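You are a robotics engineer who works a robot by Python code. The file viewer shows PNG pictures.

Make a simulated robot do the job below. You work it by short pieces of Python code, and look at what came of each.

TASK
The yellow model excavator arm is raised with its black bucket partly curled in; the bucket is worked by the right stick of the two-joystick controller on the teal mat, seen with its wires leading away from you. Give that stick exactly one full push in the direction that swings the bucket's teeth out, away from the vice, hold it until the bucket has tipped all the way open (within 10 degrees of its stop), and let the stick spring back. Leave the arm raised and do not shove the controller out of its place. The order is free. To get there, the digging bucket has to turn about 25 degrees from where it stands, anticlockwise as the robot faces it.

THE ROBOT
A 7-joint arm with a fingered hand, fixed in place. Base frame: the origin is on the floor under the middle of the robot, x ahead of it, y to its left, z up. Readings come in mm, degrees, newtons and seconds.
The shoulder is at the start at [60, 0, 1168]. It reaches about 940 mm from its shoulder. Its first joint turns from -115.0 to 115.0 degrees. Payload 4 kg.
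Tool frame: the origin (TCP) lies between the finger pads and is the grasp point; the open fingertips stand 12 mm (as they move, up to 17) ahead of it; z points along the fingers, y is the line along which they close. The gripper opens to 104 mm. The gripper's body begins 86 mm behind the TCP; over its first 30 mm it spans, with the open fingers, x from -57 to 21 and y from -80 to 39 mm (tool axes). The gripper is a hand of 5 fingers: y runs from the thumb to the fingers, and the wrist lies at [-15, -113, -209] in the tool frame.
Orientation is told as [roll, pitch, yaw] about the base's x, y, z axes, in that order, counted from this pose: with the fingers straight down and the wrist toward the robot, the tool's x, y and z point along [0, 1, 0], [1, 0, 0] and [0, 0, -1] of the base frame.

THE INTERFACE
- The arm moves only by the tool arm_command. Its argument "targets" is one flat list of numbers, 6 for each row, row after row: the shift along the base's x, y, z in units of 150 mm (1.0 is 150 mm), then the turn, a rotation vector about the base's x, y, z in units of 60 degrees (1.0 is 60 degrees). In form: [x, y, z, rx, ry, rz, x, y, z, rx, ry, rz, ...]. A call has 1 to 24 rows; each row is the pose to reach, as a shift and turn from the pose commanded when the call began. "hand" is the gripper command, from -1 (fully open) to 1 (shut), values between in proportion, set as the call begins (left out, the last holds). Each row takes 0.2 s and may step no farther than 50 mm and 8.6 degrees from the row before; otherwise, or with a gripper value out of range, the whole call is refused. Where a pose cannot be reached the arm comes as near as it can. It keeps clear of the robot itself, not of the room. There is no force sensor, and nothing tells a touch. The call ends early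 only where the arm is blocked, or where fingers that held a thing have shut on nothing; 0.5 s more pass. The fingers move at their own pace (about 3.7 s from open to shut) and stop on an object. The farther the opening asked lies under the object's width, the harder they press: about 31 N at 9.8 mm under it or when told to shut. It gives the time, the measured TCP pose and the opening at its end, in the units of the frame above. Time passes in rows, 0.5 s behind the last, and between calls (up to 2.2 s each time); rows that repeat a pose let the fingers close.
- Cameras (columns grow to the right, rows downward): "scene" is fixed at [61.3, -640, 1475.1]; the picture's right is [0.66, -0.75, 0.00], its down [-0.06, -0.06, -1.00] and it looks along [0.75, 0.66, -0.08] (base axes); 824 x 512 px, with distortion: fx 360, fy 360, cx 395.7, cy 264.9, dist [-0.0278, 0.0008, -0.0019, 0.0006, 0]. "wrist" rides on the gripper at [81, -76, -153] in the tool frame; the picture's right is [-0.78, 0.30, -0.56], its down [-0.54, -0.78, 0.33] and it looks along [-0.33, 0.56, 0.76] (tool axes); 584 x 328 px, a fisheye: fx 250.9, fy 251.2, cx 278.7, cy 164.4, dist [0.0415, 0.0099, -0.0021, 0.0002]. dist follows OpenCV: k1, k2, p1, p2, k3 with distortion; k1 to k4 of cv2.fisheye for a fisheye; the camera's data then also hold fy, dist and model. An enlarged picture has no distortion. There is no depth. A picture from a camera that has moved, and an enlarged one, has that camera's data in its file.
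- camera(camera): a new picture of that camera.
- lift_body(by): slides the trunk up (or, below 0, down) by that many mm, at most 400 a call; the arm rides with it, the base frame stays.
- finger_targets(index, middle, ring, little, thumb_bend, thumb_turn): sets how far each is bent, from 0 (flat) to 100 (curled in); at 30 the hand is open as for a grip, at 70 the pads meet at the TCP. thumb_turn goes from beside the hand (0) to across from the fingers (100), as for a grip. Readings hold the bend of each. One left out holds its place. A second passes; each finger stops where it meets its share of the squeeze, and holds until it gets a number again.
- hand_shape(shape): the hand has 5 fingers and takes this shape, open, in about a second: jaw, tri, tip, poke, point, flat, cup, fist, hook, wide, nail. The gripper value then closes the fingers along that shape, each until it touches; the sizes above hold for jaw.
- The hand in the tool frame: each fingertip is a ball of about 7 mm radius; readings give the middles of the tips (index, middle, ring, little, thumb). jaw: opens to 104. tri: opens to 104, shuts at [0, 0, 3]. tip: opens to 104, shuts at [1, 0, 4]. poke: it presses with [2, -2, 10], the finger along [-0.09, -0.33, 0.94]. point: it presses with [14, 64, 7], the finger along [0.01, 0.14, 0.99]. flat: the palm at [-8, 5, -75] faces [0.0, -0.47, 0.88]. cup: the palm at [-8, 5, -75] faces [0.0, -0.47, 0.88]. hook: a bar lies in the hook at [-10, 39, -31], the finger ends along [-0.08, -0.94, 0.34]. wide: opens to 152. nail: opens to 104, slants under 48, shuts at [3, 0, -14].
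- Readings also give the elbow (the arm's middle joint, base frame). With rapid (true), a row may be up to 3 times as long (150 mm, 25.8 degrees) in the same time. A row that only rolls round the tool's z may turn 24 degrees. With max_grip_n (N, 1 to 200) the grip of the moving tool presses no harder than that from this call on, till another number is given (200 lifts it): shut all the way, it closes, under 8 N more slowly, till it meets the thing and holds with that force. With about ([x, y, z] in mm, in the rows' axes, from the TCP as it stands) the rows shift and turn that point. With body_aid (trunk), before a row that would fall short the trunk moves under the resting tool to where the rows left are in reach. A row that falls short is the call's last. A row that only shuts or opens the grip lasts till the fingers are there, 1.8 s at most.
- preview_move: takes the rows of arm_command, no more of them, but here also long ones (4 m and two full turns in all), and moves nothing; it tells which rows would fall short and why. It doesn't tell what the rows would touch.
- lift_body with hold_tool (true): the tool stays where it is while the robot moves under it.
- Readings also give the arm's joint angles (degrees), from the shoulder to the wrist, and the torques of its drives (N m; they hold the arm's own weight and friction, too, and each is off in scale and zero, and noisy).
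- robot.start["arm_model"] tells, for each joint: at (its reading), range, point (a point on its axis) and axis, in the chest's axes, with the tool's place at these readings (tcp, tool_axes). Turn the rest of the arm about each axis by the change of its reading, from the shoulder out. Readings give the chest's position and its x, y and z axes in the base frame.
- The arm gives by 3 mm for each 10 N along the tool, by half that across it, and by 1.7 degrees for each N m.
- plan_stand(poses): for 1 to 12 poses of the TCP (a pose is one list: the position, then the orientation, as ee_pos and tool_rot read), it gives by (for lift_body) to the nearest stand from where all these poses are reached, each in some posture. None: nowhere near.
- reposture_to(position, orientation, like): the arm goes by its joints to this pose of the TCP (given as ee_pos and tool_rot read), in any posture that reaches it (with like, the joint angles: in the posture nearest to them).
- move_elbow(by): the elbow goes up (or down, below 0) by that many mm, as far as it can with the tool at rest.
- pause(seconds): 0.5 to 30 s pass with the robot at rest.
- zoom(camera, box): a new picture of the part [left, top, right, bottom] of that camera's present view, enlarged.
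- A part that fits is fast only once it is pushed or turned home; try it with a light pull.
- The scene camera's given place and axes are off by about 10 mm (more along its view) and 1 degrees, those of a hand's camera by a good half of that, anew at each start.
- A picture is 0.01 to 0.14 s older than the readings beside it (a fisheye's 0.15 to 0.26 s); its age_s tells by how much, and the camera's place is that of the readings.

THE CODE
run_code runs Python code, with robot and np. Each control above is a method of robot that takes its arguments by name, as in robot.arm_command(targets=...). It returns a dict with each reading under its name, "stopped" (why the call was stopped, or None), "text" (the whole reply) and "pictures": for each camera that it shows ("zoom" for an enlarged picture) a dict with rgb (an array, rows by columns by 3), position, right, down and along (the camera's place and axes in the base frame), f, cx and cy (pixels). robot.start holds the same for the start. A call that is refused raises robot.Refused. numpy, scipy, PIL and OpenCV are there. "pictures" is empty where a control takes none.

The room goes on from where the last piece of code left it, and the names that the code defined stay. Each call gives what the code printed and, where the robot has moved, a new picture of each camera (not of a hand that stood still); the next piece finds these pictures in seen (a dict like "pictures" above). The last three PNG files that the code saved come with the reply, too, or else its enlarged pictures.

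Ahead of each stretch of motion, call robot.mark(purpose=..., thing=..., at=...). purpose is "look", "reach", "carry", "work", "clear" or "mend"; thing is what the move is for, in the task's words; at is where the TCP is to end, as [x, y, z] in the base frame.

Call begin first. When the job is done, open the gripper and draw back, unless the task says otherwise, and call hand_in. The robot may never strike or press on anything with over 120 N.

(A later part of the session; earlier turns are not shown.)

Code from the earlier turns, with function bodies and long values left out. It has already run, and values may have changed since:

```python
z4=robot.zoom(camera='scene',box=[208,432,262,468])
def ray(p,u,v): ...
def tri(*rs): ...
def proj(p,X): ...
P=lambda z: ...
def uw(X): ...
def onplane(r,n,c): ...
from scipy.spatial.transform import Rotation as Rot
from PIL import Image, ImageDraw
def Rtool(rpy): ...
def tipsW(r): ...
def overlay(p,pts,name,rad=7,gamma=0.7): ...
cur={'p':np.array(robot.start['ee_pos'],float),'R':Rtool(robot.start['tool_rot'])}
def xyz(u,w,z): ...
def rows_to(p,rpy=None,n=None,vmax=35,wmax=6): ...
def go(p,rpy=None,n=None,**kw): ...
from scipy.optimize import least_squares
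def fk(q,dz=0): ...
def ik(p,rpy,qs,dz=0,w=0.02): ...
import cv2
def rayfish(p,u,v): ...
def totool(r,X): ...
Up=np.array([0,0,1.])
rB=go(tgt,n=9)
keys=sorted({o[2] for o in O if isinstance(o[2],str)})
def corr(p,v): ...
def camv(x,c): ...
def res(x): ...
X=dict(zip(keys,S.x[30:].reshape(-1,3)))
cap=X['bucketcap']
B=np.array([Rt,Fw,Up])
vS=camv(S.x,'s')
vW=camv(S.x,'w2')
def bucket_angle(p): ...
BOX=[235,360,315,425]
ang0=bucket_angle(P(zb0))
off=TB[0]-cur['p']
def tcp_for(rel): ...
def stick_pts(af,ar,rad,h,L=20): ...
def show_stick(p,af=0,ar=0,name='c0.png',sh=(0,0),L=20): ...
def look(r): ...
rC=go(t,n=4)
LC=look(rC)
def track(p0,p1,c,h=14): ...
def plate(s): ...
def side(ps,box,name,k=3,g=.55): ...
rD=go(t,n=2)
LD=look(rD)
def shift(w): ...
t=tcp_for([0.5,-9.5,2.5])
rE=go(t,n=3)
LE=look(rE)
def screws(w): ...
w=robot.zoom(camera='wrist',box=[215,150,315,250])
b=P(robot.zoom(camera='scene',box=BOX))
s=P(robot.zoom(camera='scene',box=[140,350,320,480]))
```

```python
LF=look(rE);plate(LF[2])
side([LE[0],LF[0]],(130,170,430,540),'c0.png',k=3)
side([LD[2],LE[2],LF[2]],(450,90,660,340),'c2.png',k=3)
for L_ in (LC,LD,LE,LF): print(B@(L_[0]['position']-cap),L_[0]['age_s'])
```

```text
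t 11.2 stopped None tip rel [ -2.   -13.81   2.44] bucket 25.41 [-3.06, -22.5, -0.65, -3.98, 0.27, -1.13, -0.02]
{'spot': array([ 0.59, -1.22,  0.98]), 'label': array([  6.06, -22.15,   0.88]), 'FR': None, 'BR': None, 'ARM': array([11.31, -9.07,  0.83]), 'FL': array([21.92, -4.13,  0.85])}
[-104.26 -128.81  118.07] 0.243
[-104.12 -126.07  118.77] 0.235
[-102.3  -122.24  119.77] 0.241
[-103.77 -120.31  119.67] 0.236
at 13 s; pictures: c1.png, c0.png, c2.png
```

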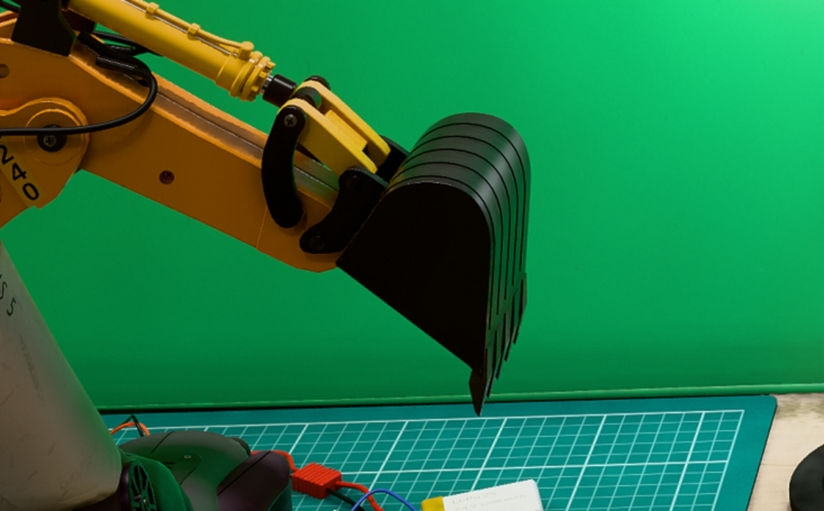

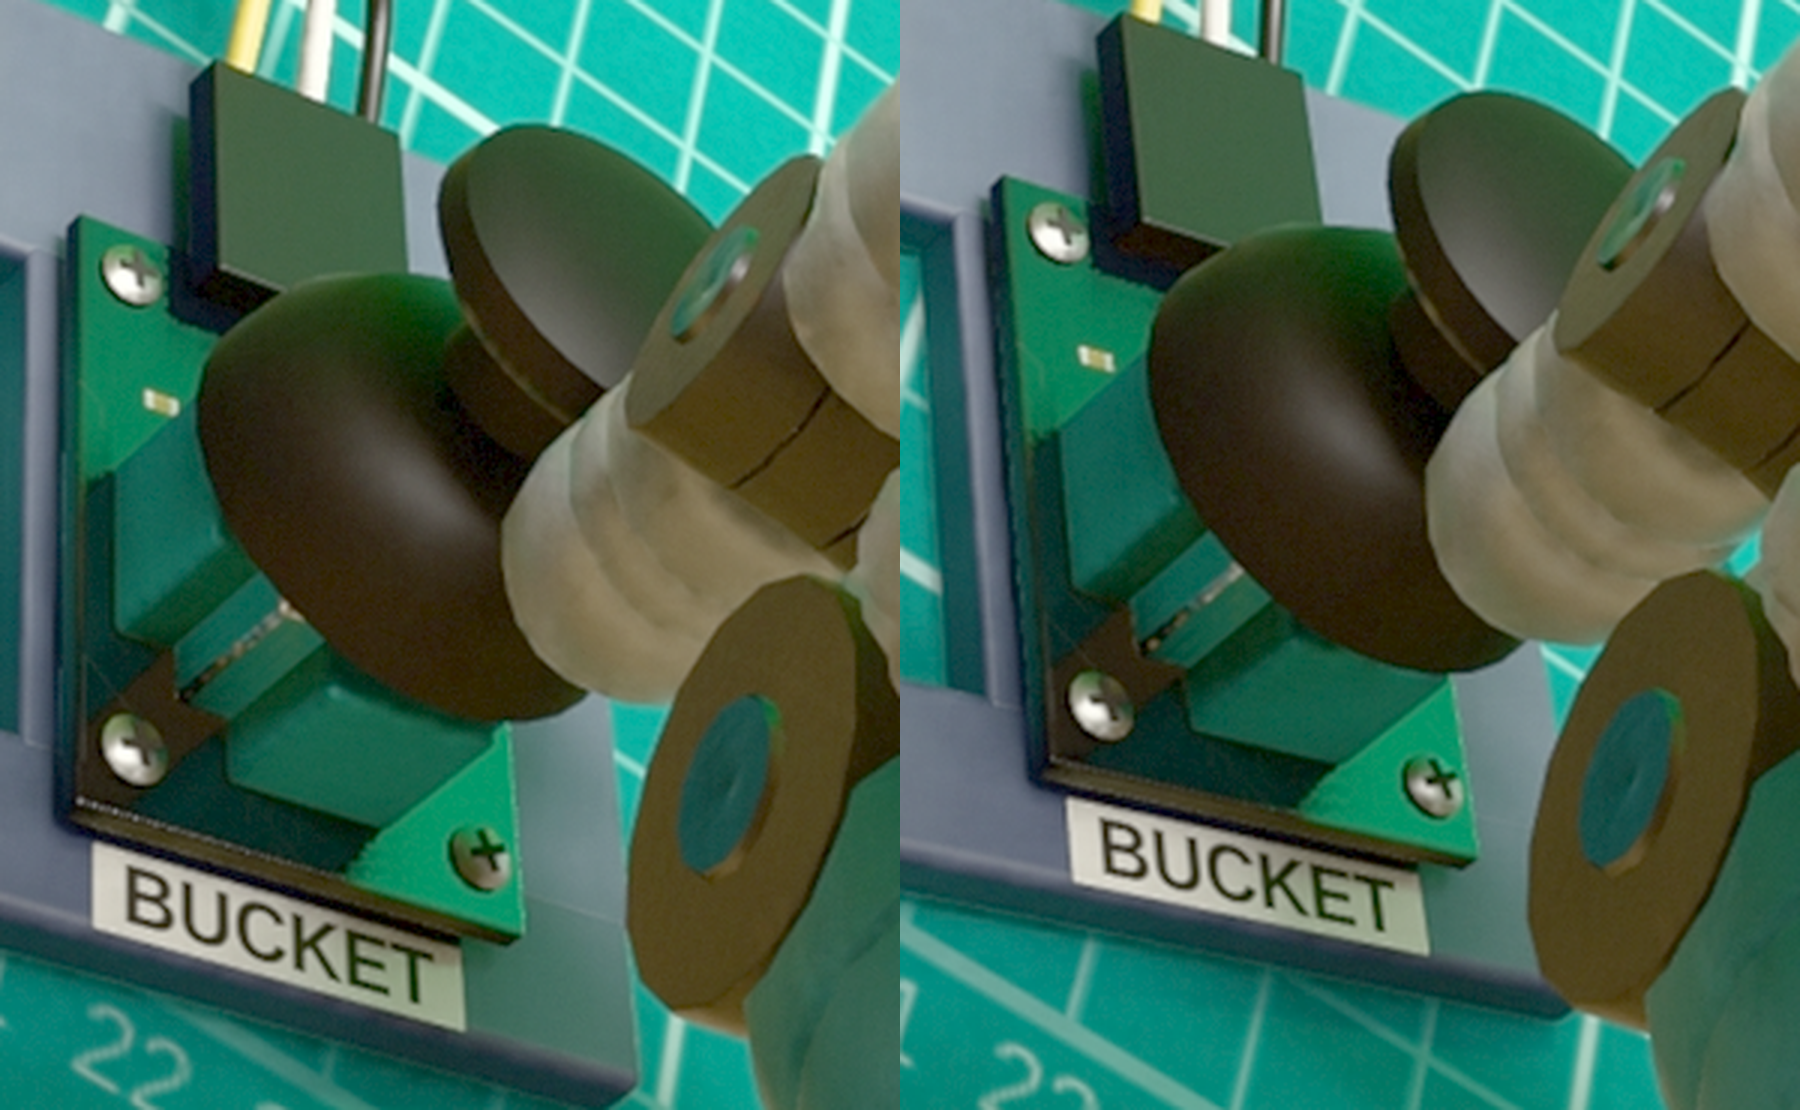

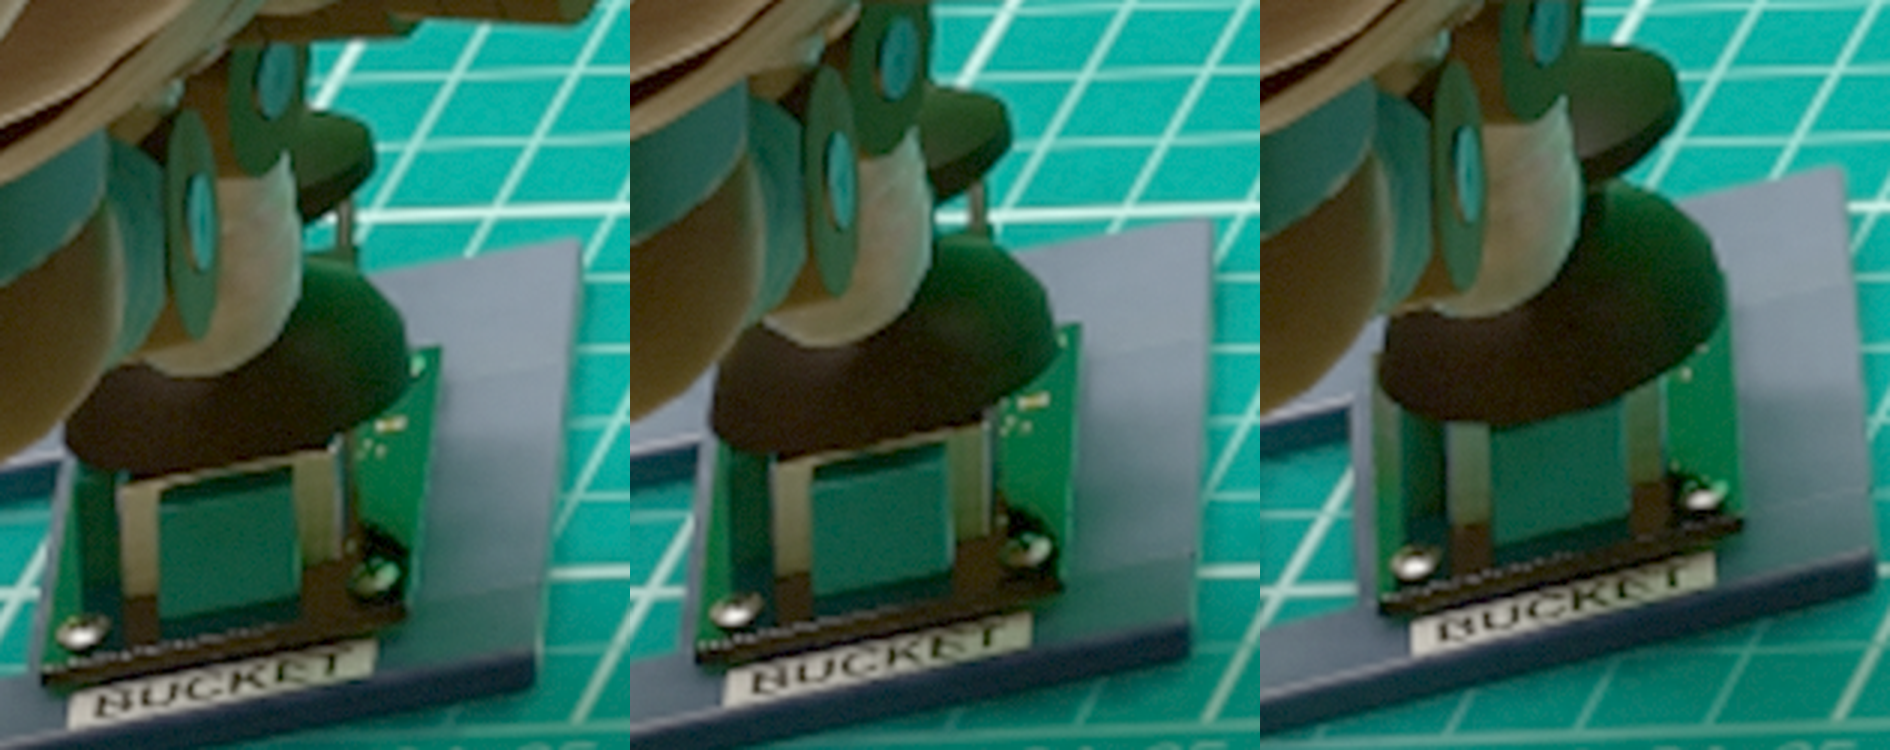

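```python
r=robot.camera(camera='wrist');print(r['text'],[k for k in r])
print(robot.preview_move(targets=[0]*6)['text'])
f3=P(robot.zoom(camera='wrist',box=[140,110,310,280]))
Image.fromarray((255*(f3['rgb']/255.)**.6).astype('uint8')).resize((1168,1168),Image.LANCZOS).save('c1.png')
Image.fromarray((255*(LF[0]['rgb']/255.)**.55).astype('uint8')).resize((1168,1168),Image.LANCZOS).save('c0.png')
overlay(LF[2],[],'c2.png')
```

```text
taken ['stopped', 'text', 'taken', 'pictures']
every row is in reach
fingertips at the last pose, as now bent (base frame): [[553.0, 453.0, 800.0], [546.0, 428.0, 844.0], [554.0, 413.0, 851.0], [560.0, 403.0, 857.0], [537.0, 441.0, 839.0]]
at 13 s; pictures: scene, wrist, c1.png, c0.png, c2.png
```

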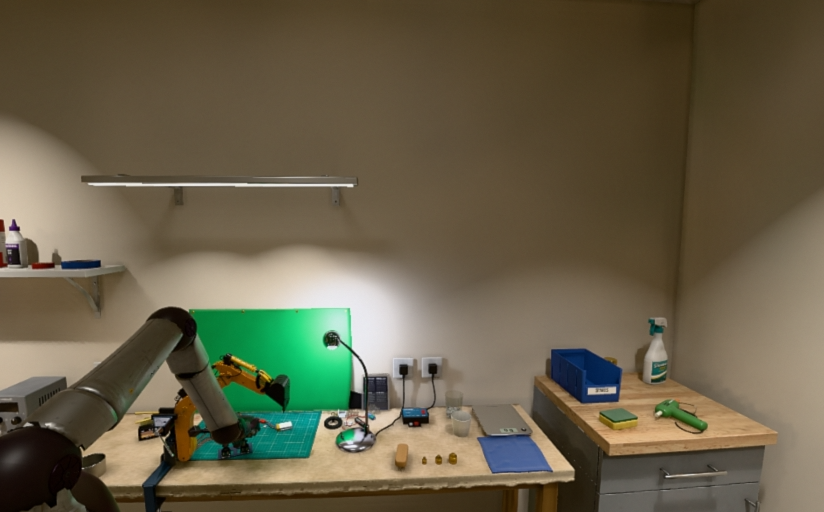

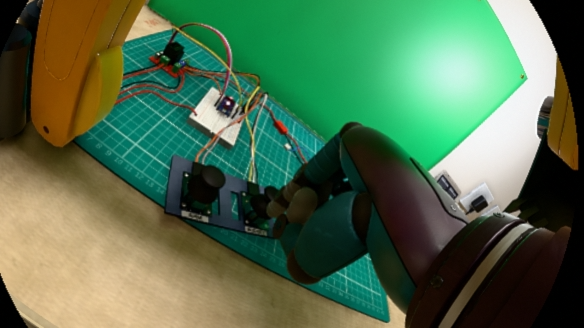

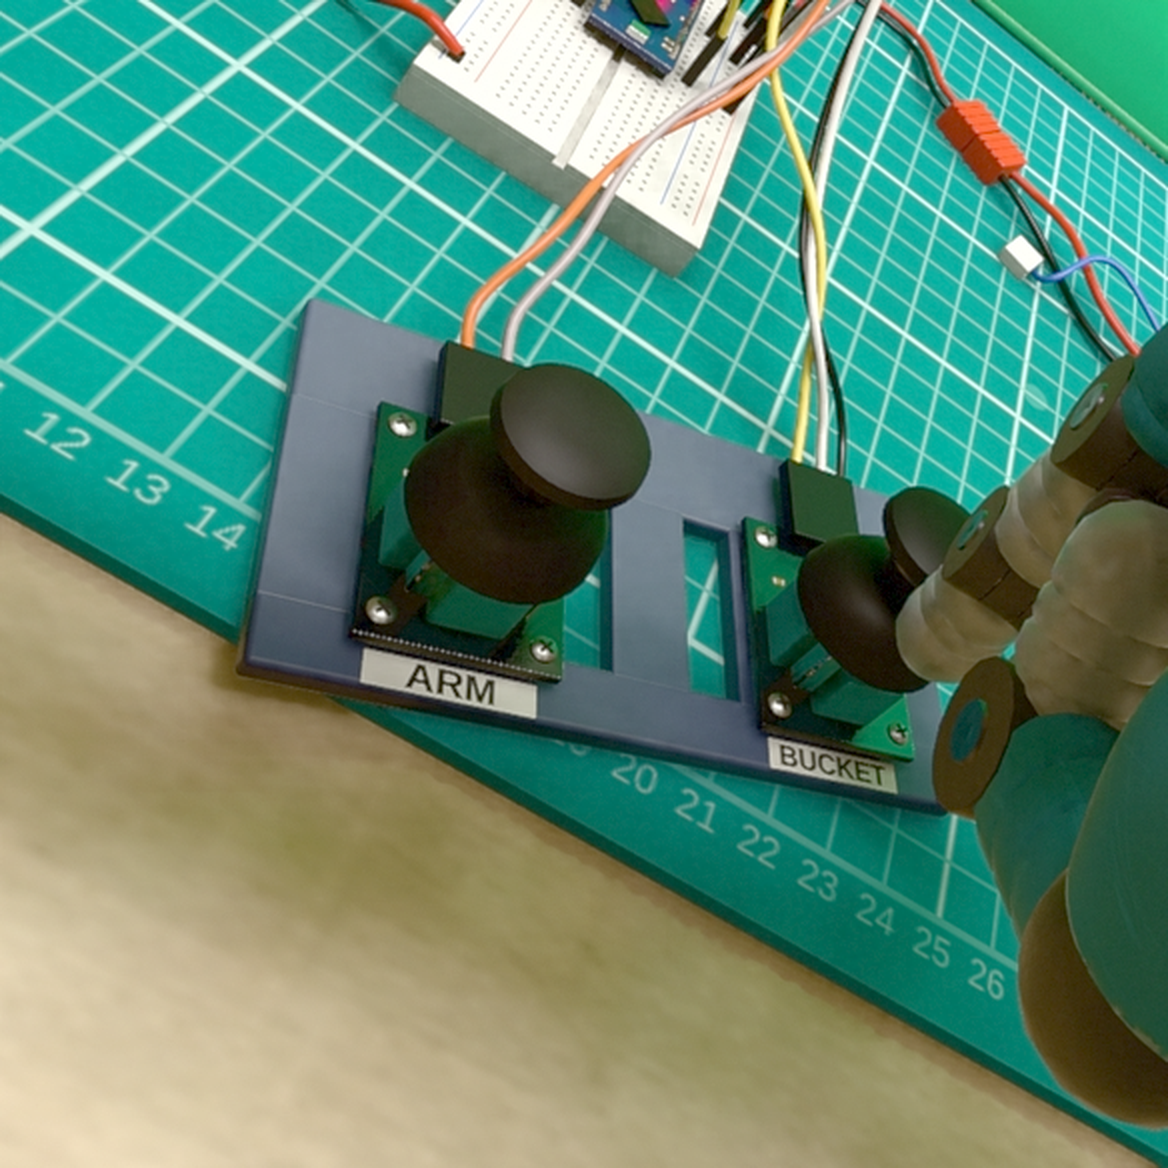

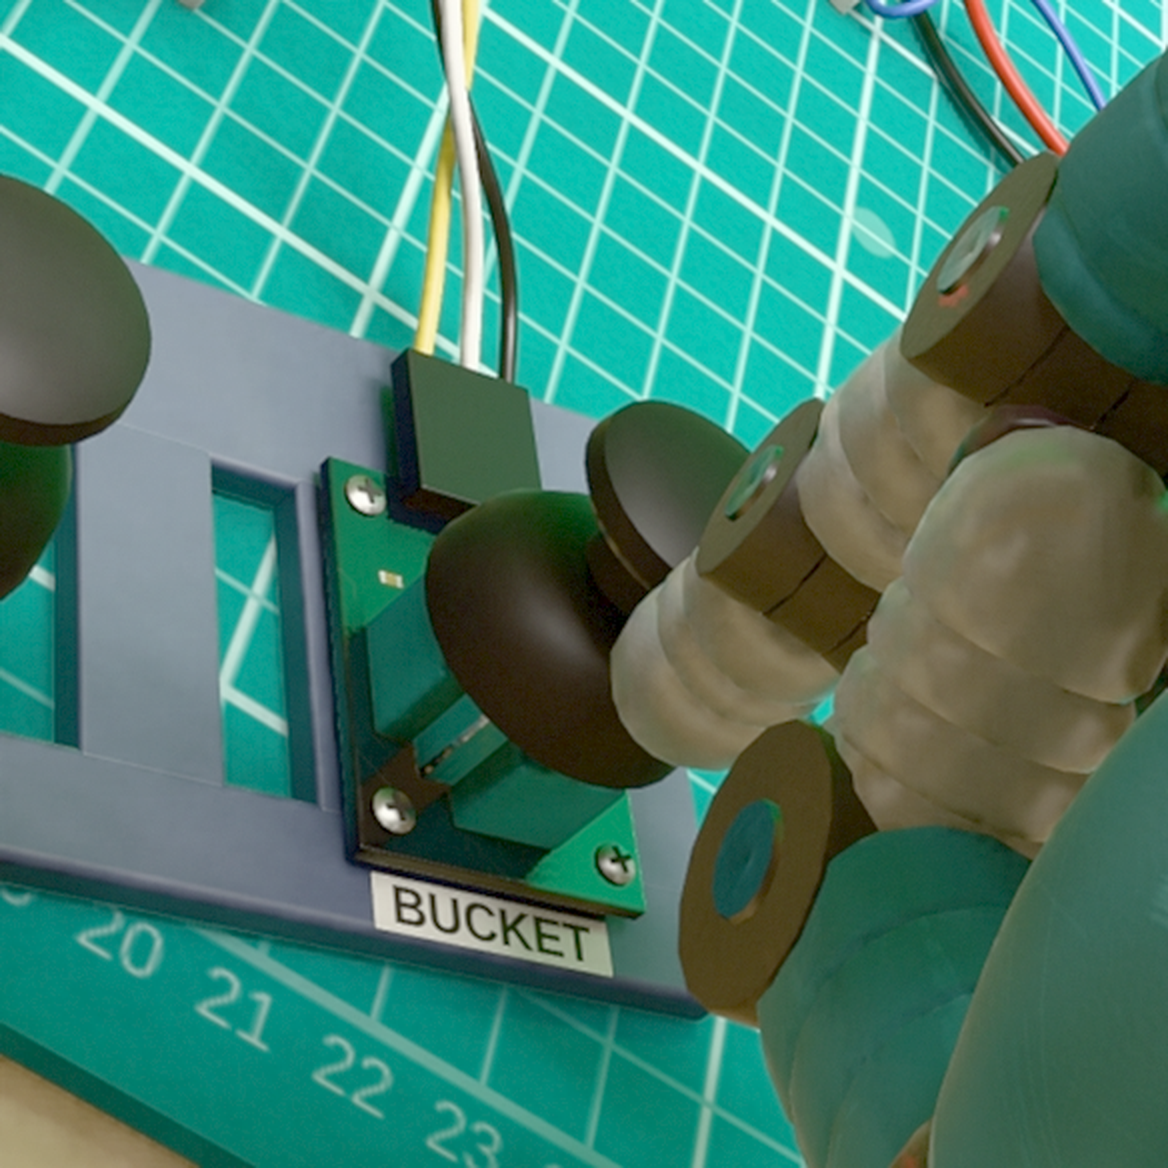

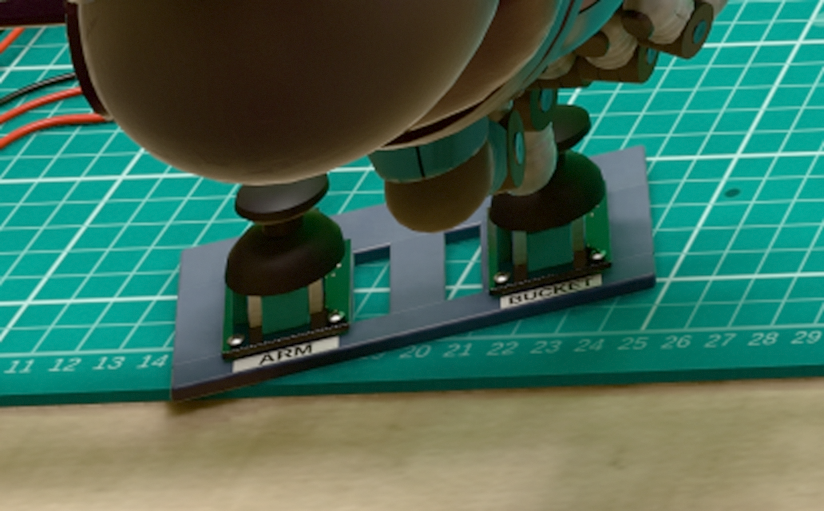

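```python
Mloc={k:B@(X[k]-cap) for k in keys}
def plate_frame(x): # dx,dy,yaw
    Bn=Rot.from_euler('z',x[2],degrees=True).as_matrix()@B.T
    return cap+B.T@[x[0],x[1],0],Bn
def fit_plate(wobs,sobs):
    def f(x):
        o,Bn=plate_frame(x);out=[]
        for p,k,uv in wobs:
            q=corr(p,vW+x[3:9]);Y=o+Bn@Mloc[k];out+=list((proj(q,Y)-(np.array(uv)-.5)/2)*((Y-q['position'])@q['along'])/q['f']/.15)
        for p,k,uv in sobs:
            q=corr(p,vS);Y=o+Bn@Mloc[k];out+=list((proj(q,Y)-uv)*((Y-q['position'])@q['along'])/q['f']/.25)
        return np.r_[out,x[3:9]/[1,1,1,.15,.15,.15]]
    s=least_squares(f,np.zeros(9));return s.x,s.cost
def edge_fit(p,x,init=(5,0),L=20,name=None):
    o,Bn=plate_frame(x);q=corr(p,vW+x[3:9])
    def circ(af,ar,rad,h,ts):
        Rr=Bn@Rot.from_rotvec([-af,ar,0],degrees=True).as_matrix()
        return np.array([proj(q,o-L*Up+Rr@[rad*np.cos(t),rad*np.sin(t),h+L]) for t in np.radians(ts)])
    im=Image.fromarray((255*(q['rgb']/255.)**.55).astype('uint8')).resize((1752,1752),Image.LANCZOS);d=ImageDraw.Draw(im)
    for rad,h in((10,1),(10,-1),(13,-17.3)):
        d.line([tuple(3*c+1) for c in circ(*init,rad,h,np.arange(0,361,5))],fill=(255,0,0))
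    for k in ('sB_FL','sB_FR','sB_BL'):
        c=3*proj(q,o+Bn@Mloc[k])+1;d.ellipse([c[0]-4,c[1]-4,c[0]+4,c[1]+4],outline=(255,0,0))
    c=(3*proj(q,o-12*Up)).astype(int)
    im=im.crop((c[0]-420,c[1]-420,c[0]+420,c[1]+480))
    if name: im.save(name)
    return im
xF,c=fit_plate([(LF[0],'sB_BL',(365,495)),(LF[0],'sB_FL',(393,811)),(LF[0],'sB_FR',(615,863))]+[(f3,k,v) for k,v in {'sA_BL':(402,424),'sA_FL':(379,611),'sA_FR':(543,650),'armcap':(570,437)}.items()],
 [(LF[2],k,v) for k,v in {'sB_FL':(502,279),'sB_FR':(598,256),'sA_FL':(235,342),'sA_FR':(335,318)}.items()])
print(xF,c)
xE,c=fit_plate([(LE[0],'sB_BL',(348,524)),(LE[0],'sB_FL',(349,840)),(LE[0],'sB_FR',(581,912))],[(LE[2],k,v) for k,v in {'sB_FL':(485,294),'sB_FR':(582,274),'sA_FL':(218,347),'sA_FR':(319,327)}.items()])
print(xE,c)
edge_fit(LF[0],xF,(2,0),name='c0.png');edge_fit(LE[0],xE,(9,0),name='c1.png')
print(B@(np.array([553,453,800])-cap))
```

```text
[ 3.44  8.69  6.05  0.68 -0.84  2.29  0.02 -0.11  0.11] 9.622833724919227
[ 1.15  3.03  1.88 -0.61 -1.55  0.99  0.11 -0.05 -0.  ] 3.867545451075994
[ 0.15 -9.57  3.47]
at 13 s; pictures: c0.png, c1.png
```

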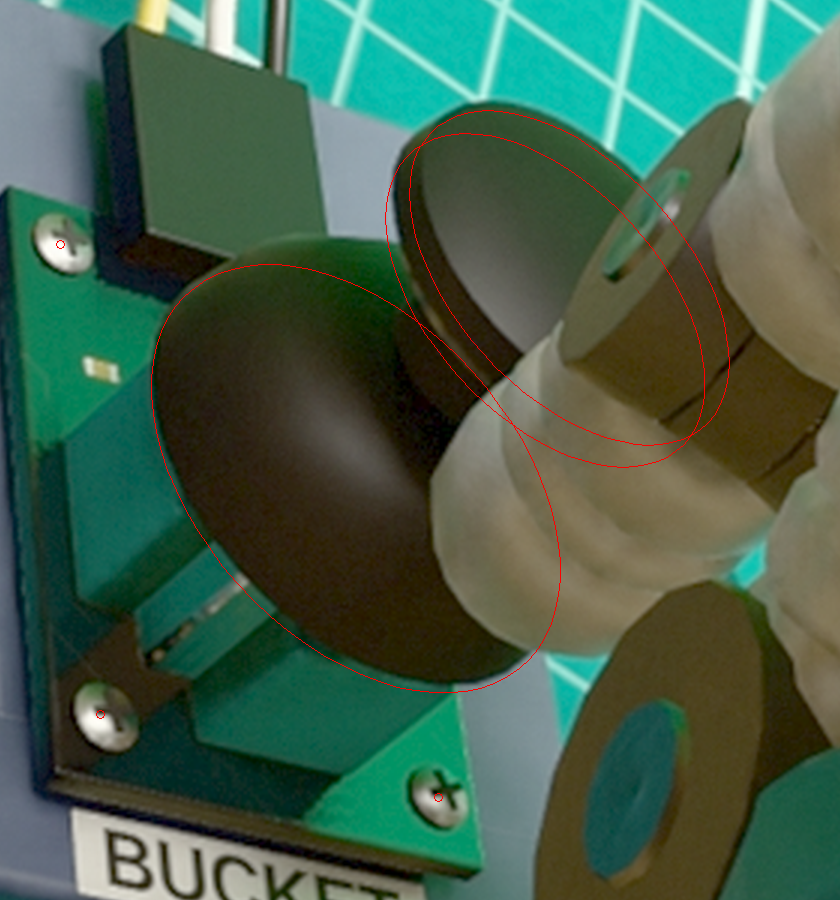

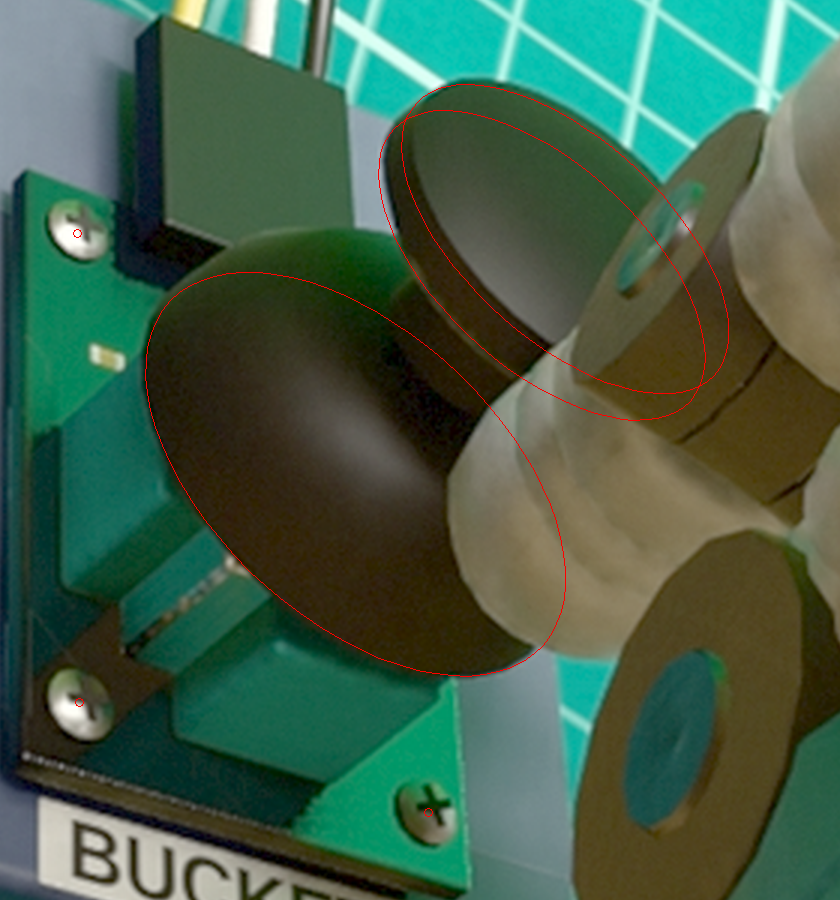

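```python
cap2,B2=plate_frame(xF)
def tcp2(rel): return cap2+B2@np.array(rel,float)-off
def path(rels):
    T=[tcp2(q) for q in rels]
    r=robot.arm_command(targets=[float(v) for t in T for v in list((t-cur['p'])/150)+[0,0,0]])
    cur['p']=T[-1];return r
print(B2.T@(cur['p']+off-cap2))
def look2(r):
    w=P(robot.zoom(camera='wrist',box=[215,165,315,265]));b=P(robot.zoom(camera='scene',box=BOX));s=P(robot.zoom(camera='scene',box=[208,432,262,468]))
    print('t',r['time_s'],'stopped',r['stopped'],'tip rel',B2.T@(tipsW(r)[0]-cap2),r['fingertips'][0],'bucket',round(bucket_angle(b)-ang0,2),r['joint torques'])
    print({k:track(LF[2],s,c) for k,c in {'spot':(732,193),'label':(550,291),'BR':(640,152),'ARM':(286,353),'FL':(178,392)}.items()})
    Image.fromarray((255*(w['rgb']/255.)**.55).astype('uint8')).resize((1168,1168),Image.LANCZOS).save('c0.png')
    side([LF[2],s],(450,40,680,330),'c1.png',k=3)
    return w,b,s
robot.mark(purpose='mend',thing='right stick of the controller',at=[float(v) for v in tcp2([0,0.5,12.5])])
rG=path([(-4.8,-19,5),(-4.3,-18.5,10),(-3.2,-14,14),(-1.6,-7,15),(-.4,-1.5,14),(0,0.5,12.5)])
LG=look2(rG)
```

```text
[ -4.84 -17.78   2.5 ]
t 14.9 stopped None tip rel [-1.51  0.87 14.35] [2.3, -0.1, 2.8] bucket 25.47 [-2.06, -23.36, -1.22, -3.79, 0.26, -1.09, -0.01]
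{'spot': array([ 0.02, -0.03,  0.98]), 'label': array([-0.01, -0.1 ,  0.97]), 'BR': array([-0.  , -0.06,  0.99]), 'ARM': array([ 0.01, -0.05,  1.  ]), 'FL': array([-0.15, -0.32,  0.98])}
at 15 s; pictures: scene, wrist, c0.png, c1.png
```

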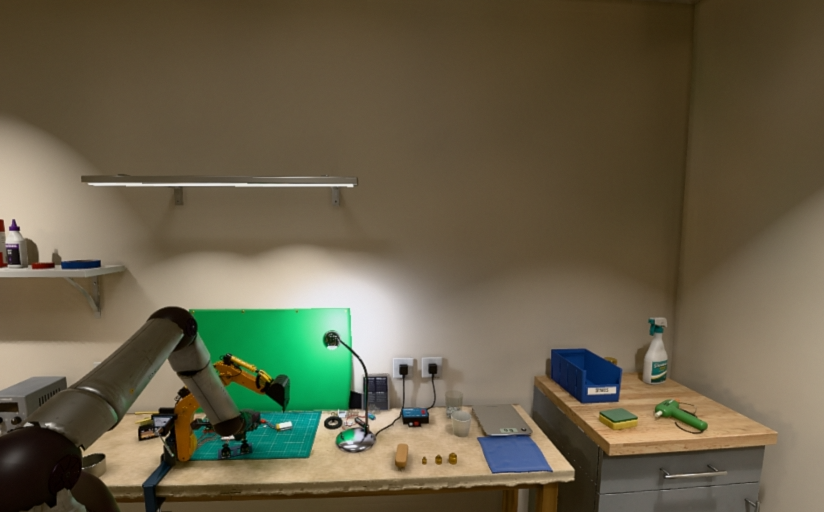

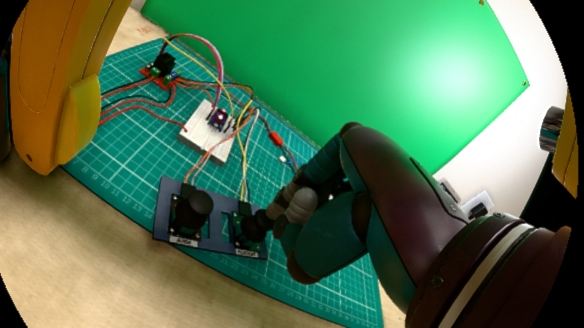

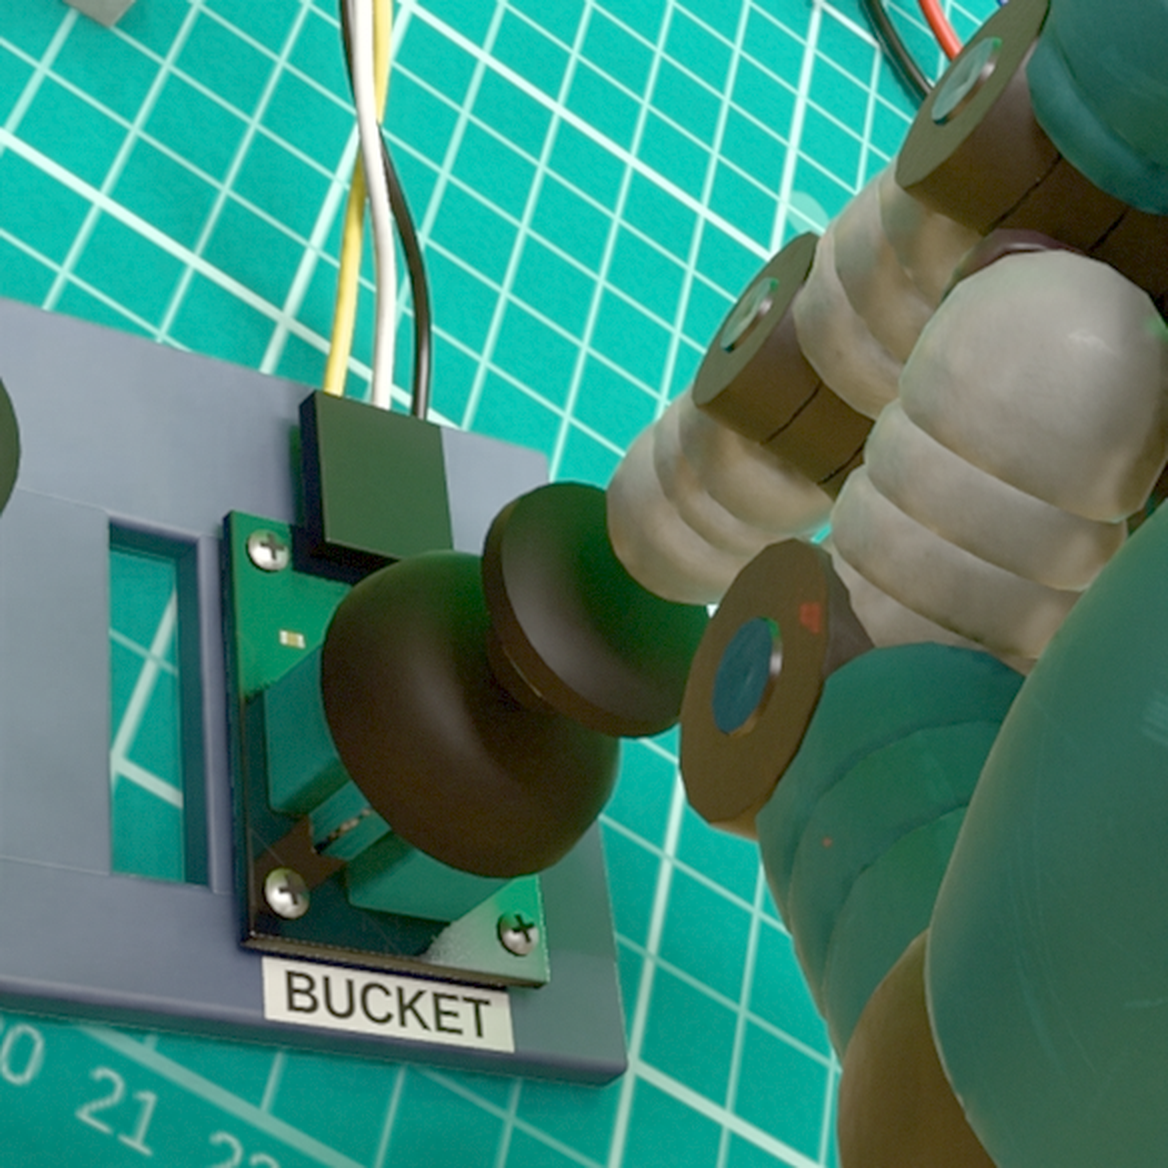

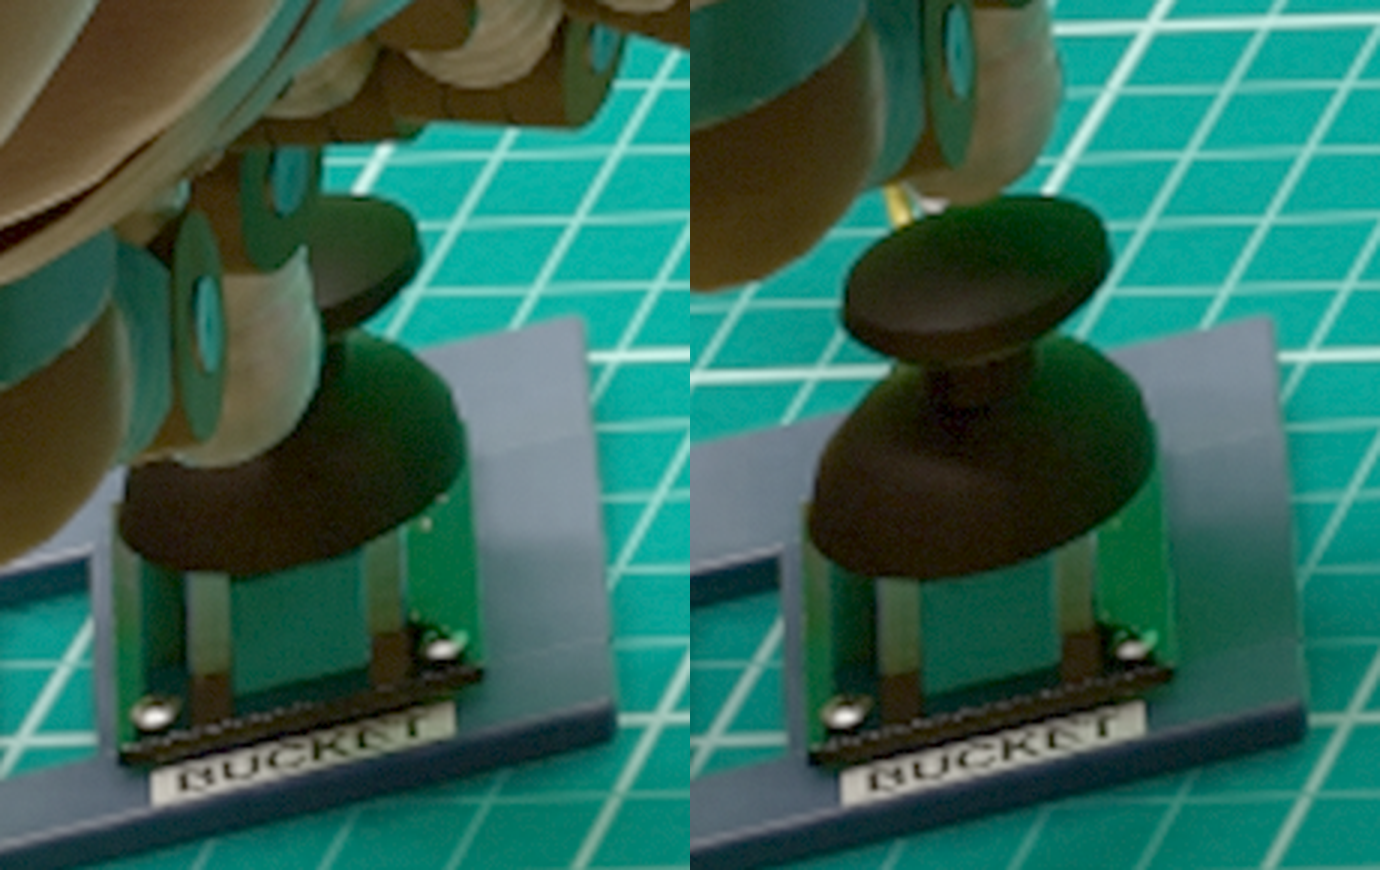

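```python
LG=look2(rG)
def relpos(w,s,capw,ballw,caps,balls):
    rs=[]
    for p,v,c,b in((w,vW,capw,ballw),(s,vS,caps,balls)):
        q=corr(p,v);rs.append(ray(q,*(proj(q,cap2)+np.array(b)-np.array(c))))
    x,e=tri(*rs);return B2.T@(x-cap2),e
print(relpos(LG[0],LG[2],np.array([601,609])/2,np.array([707,503])/2,np.array([977,279])/3,np.array([970,112])/3))
xG,c=fit_plate([(LG[0],'sB_BL',(268,551)),(LG[0],'sB_FL',(286,894)),(LG[0],'sB_FR',(519,934))],[(LF[2],k,v) for k,v in {'sB_FL':(502,279),'sB_FR':(598,256),'sA_FL':(235,342),'sA_FR':(335,318)}.items()])
print(xG,c)
edge_fit(LG[0],xG,(0,0),name='c2.png')
```

```text
t 14.9 stopped None tip rel [-1.51  0.87 14.35] [2.3, -0.1, 2.8] bucket 25.44 [-2.06, -23.36, -1.22, -3.79, 0.26, -1.09, -0.01]
{'spot': array([ 0.02, -0.04,  0.98]), 'label': array([-0.01, -0.1 ,  0.97]), 'BR': array([ 0.01, -0.05,  0.99]), 'ARM': array([ 0.  , -0.05,  1.  ]), 'FL': array([-0.19, -0.3 ,  0.98])}
(array([-0.1 ,  1.31, 13.28]), [0.050469912356014036, 0.050469912355905526])
[ 3.39  8.86  6.18  1.1  -0.13 -0.17 -0.01  0.09 -0.04] 1.9390483529002052
at 15 s; pictures: c0.png, c1.png, c2.png
```

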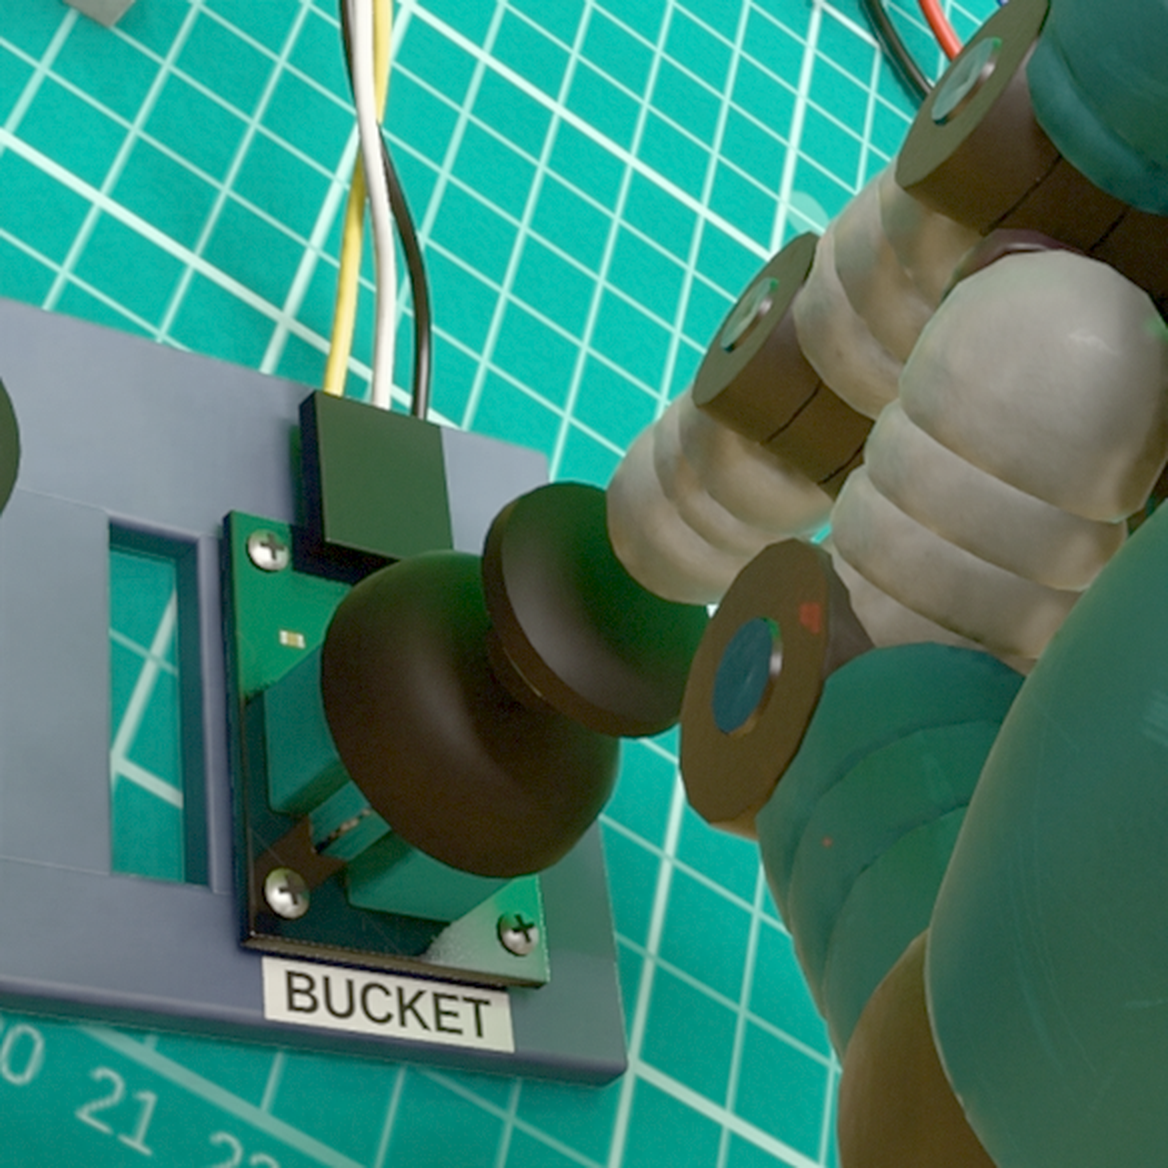

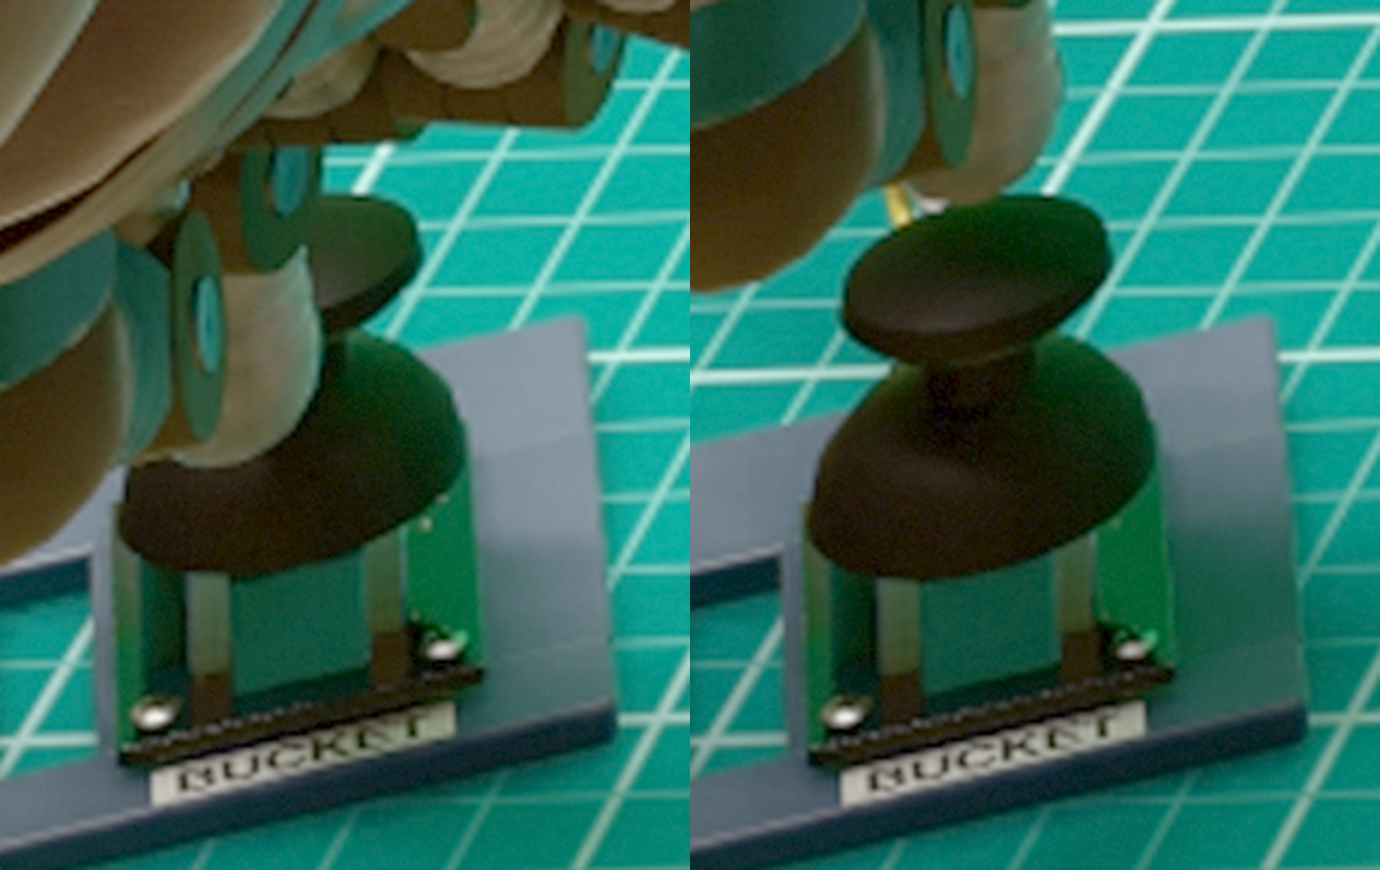

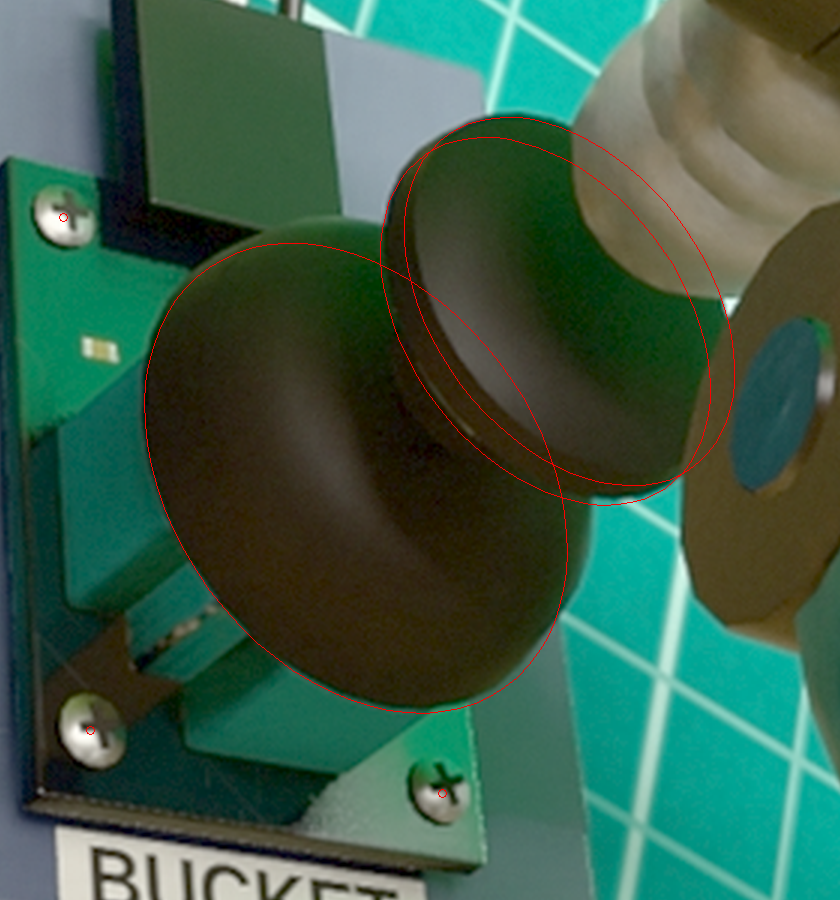

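```python
robot.mark(purpose='work',thing='right stick of the controller',at=[float(v) for v in tcp2([0,3,7.8])])
rH=path([(0,0.7,10),(0,1.2,8.2),(0,3,7.8)])
LH=look2(rH)
SOBS=[(LF[2],k,v) for k,v in {'sB_FL':(502,279),'sB_FR':(598,256),'sA_FL':(235,342),'sA_FR':(335,318)}.items()]
REF={'sB_BL':(268,551),'sB_FL':(286,894),'sB_FR':(519,934)}
def find_screws(w):
    a=cv2.cvtColor(LG[0]['rgb'],cv2.COLOR_RGB2GRAY);b=cv2.cvtColor(w['rgb'],cv2.COLOR_RGB2GRAY);q=corr(w,vW);out=[]
    b=cv2.copyMakeBorder(b,0,80,0,0,cv2.BORDER_REPLICATE)
    for k,c in REF.items():
        c=(np.array(c)-.5)/2;ci=np.round(c).astype(int);ei=np.round(proj(q,cap2+B2@Mloc[k])).astype(int);h=14;m=35
        R_=cv2.matchTemplate(b[ei[1]-h-m:ei[1]+h+m+1,ei[0]-h-m:ei[0]+h+m+1],a[ci[1]-h:ci[1]+h+1,ci[0]-h:ci[0]+h+1],cv2.TM_CCOEFF_NORMED)
        j,i=np.unravel_index(R_.argmax(),R_.shape);out.append((w,k,2*(ei+[i-m,j-m]+(c-ci))+.5))
    return out
xH,c=fit_plate(find_screws(LH[0]),SOBS);print(xH,c)
edge_fit(LH[0],xH,(5,0),name='c2.png')
```

```text
t 16.0 stopped None tip rel [-0.85  3.8   9.05] [2.3, -0.1, 2.8] bucket 25.41 [-1.88, -22.05, -1.62, -3.78, 0.16, -0.78, -0.07]
{'spot': array([ 0.04, -0.  ,  0.98]), 'label': array([-0.01, -0.14,  0.98]), 'BR': array([ 0.02, -0.09,  0.98]), 'ARM': array([ 0.01, -0.09,  0.99]), 'FL': array([-0.09, -0.32,  0.98])}
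[ 3.4   8.8   6.21  1.04 -1.21  0.77  0.08  0.1  -0.02] 3.261000370575489
at 16 s; pictures: scene, wrist, c0.png, c1.png, c2.png
```

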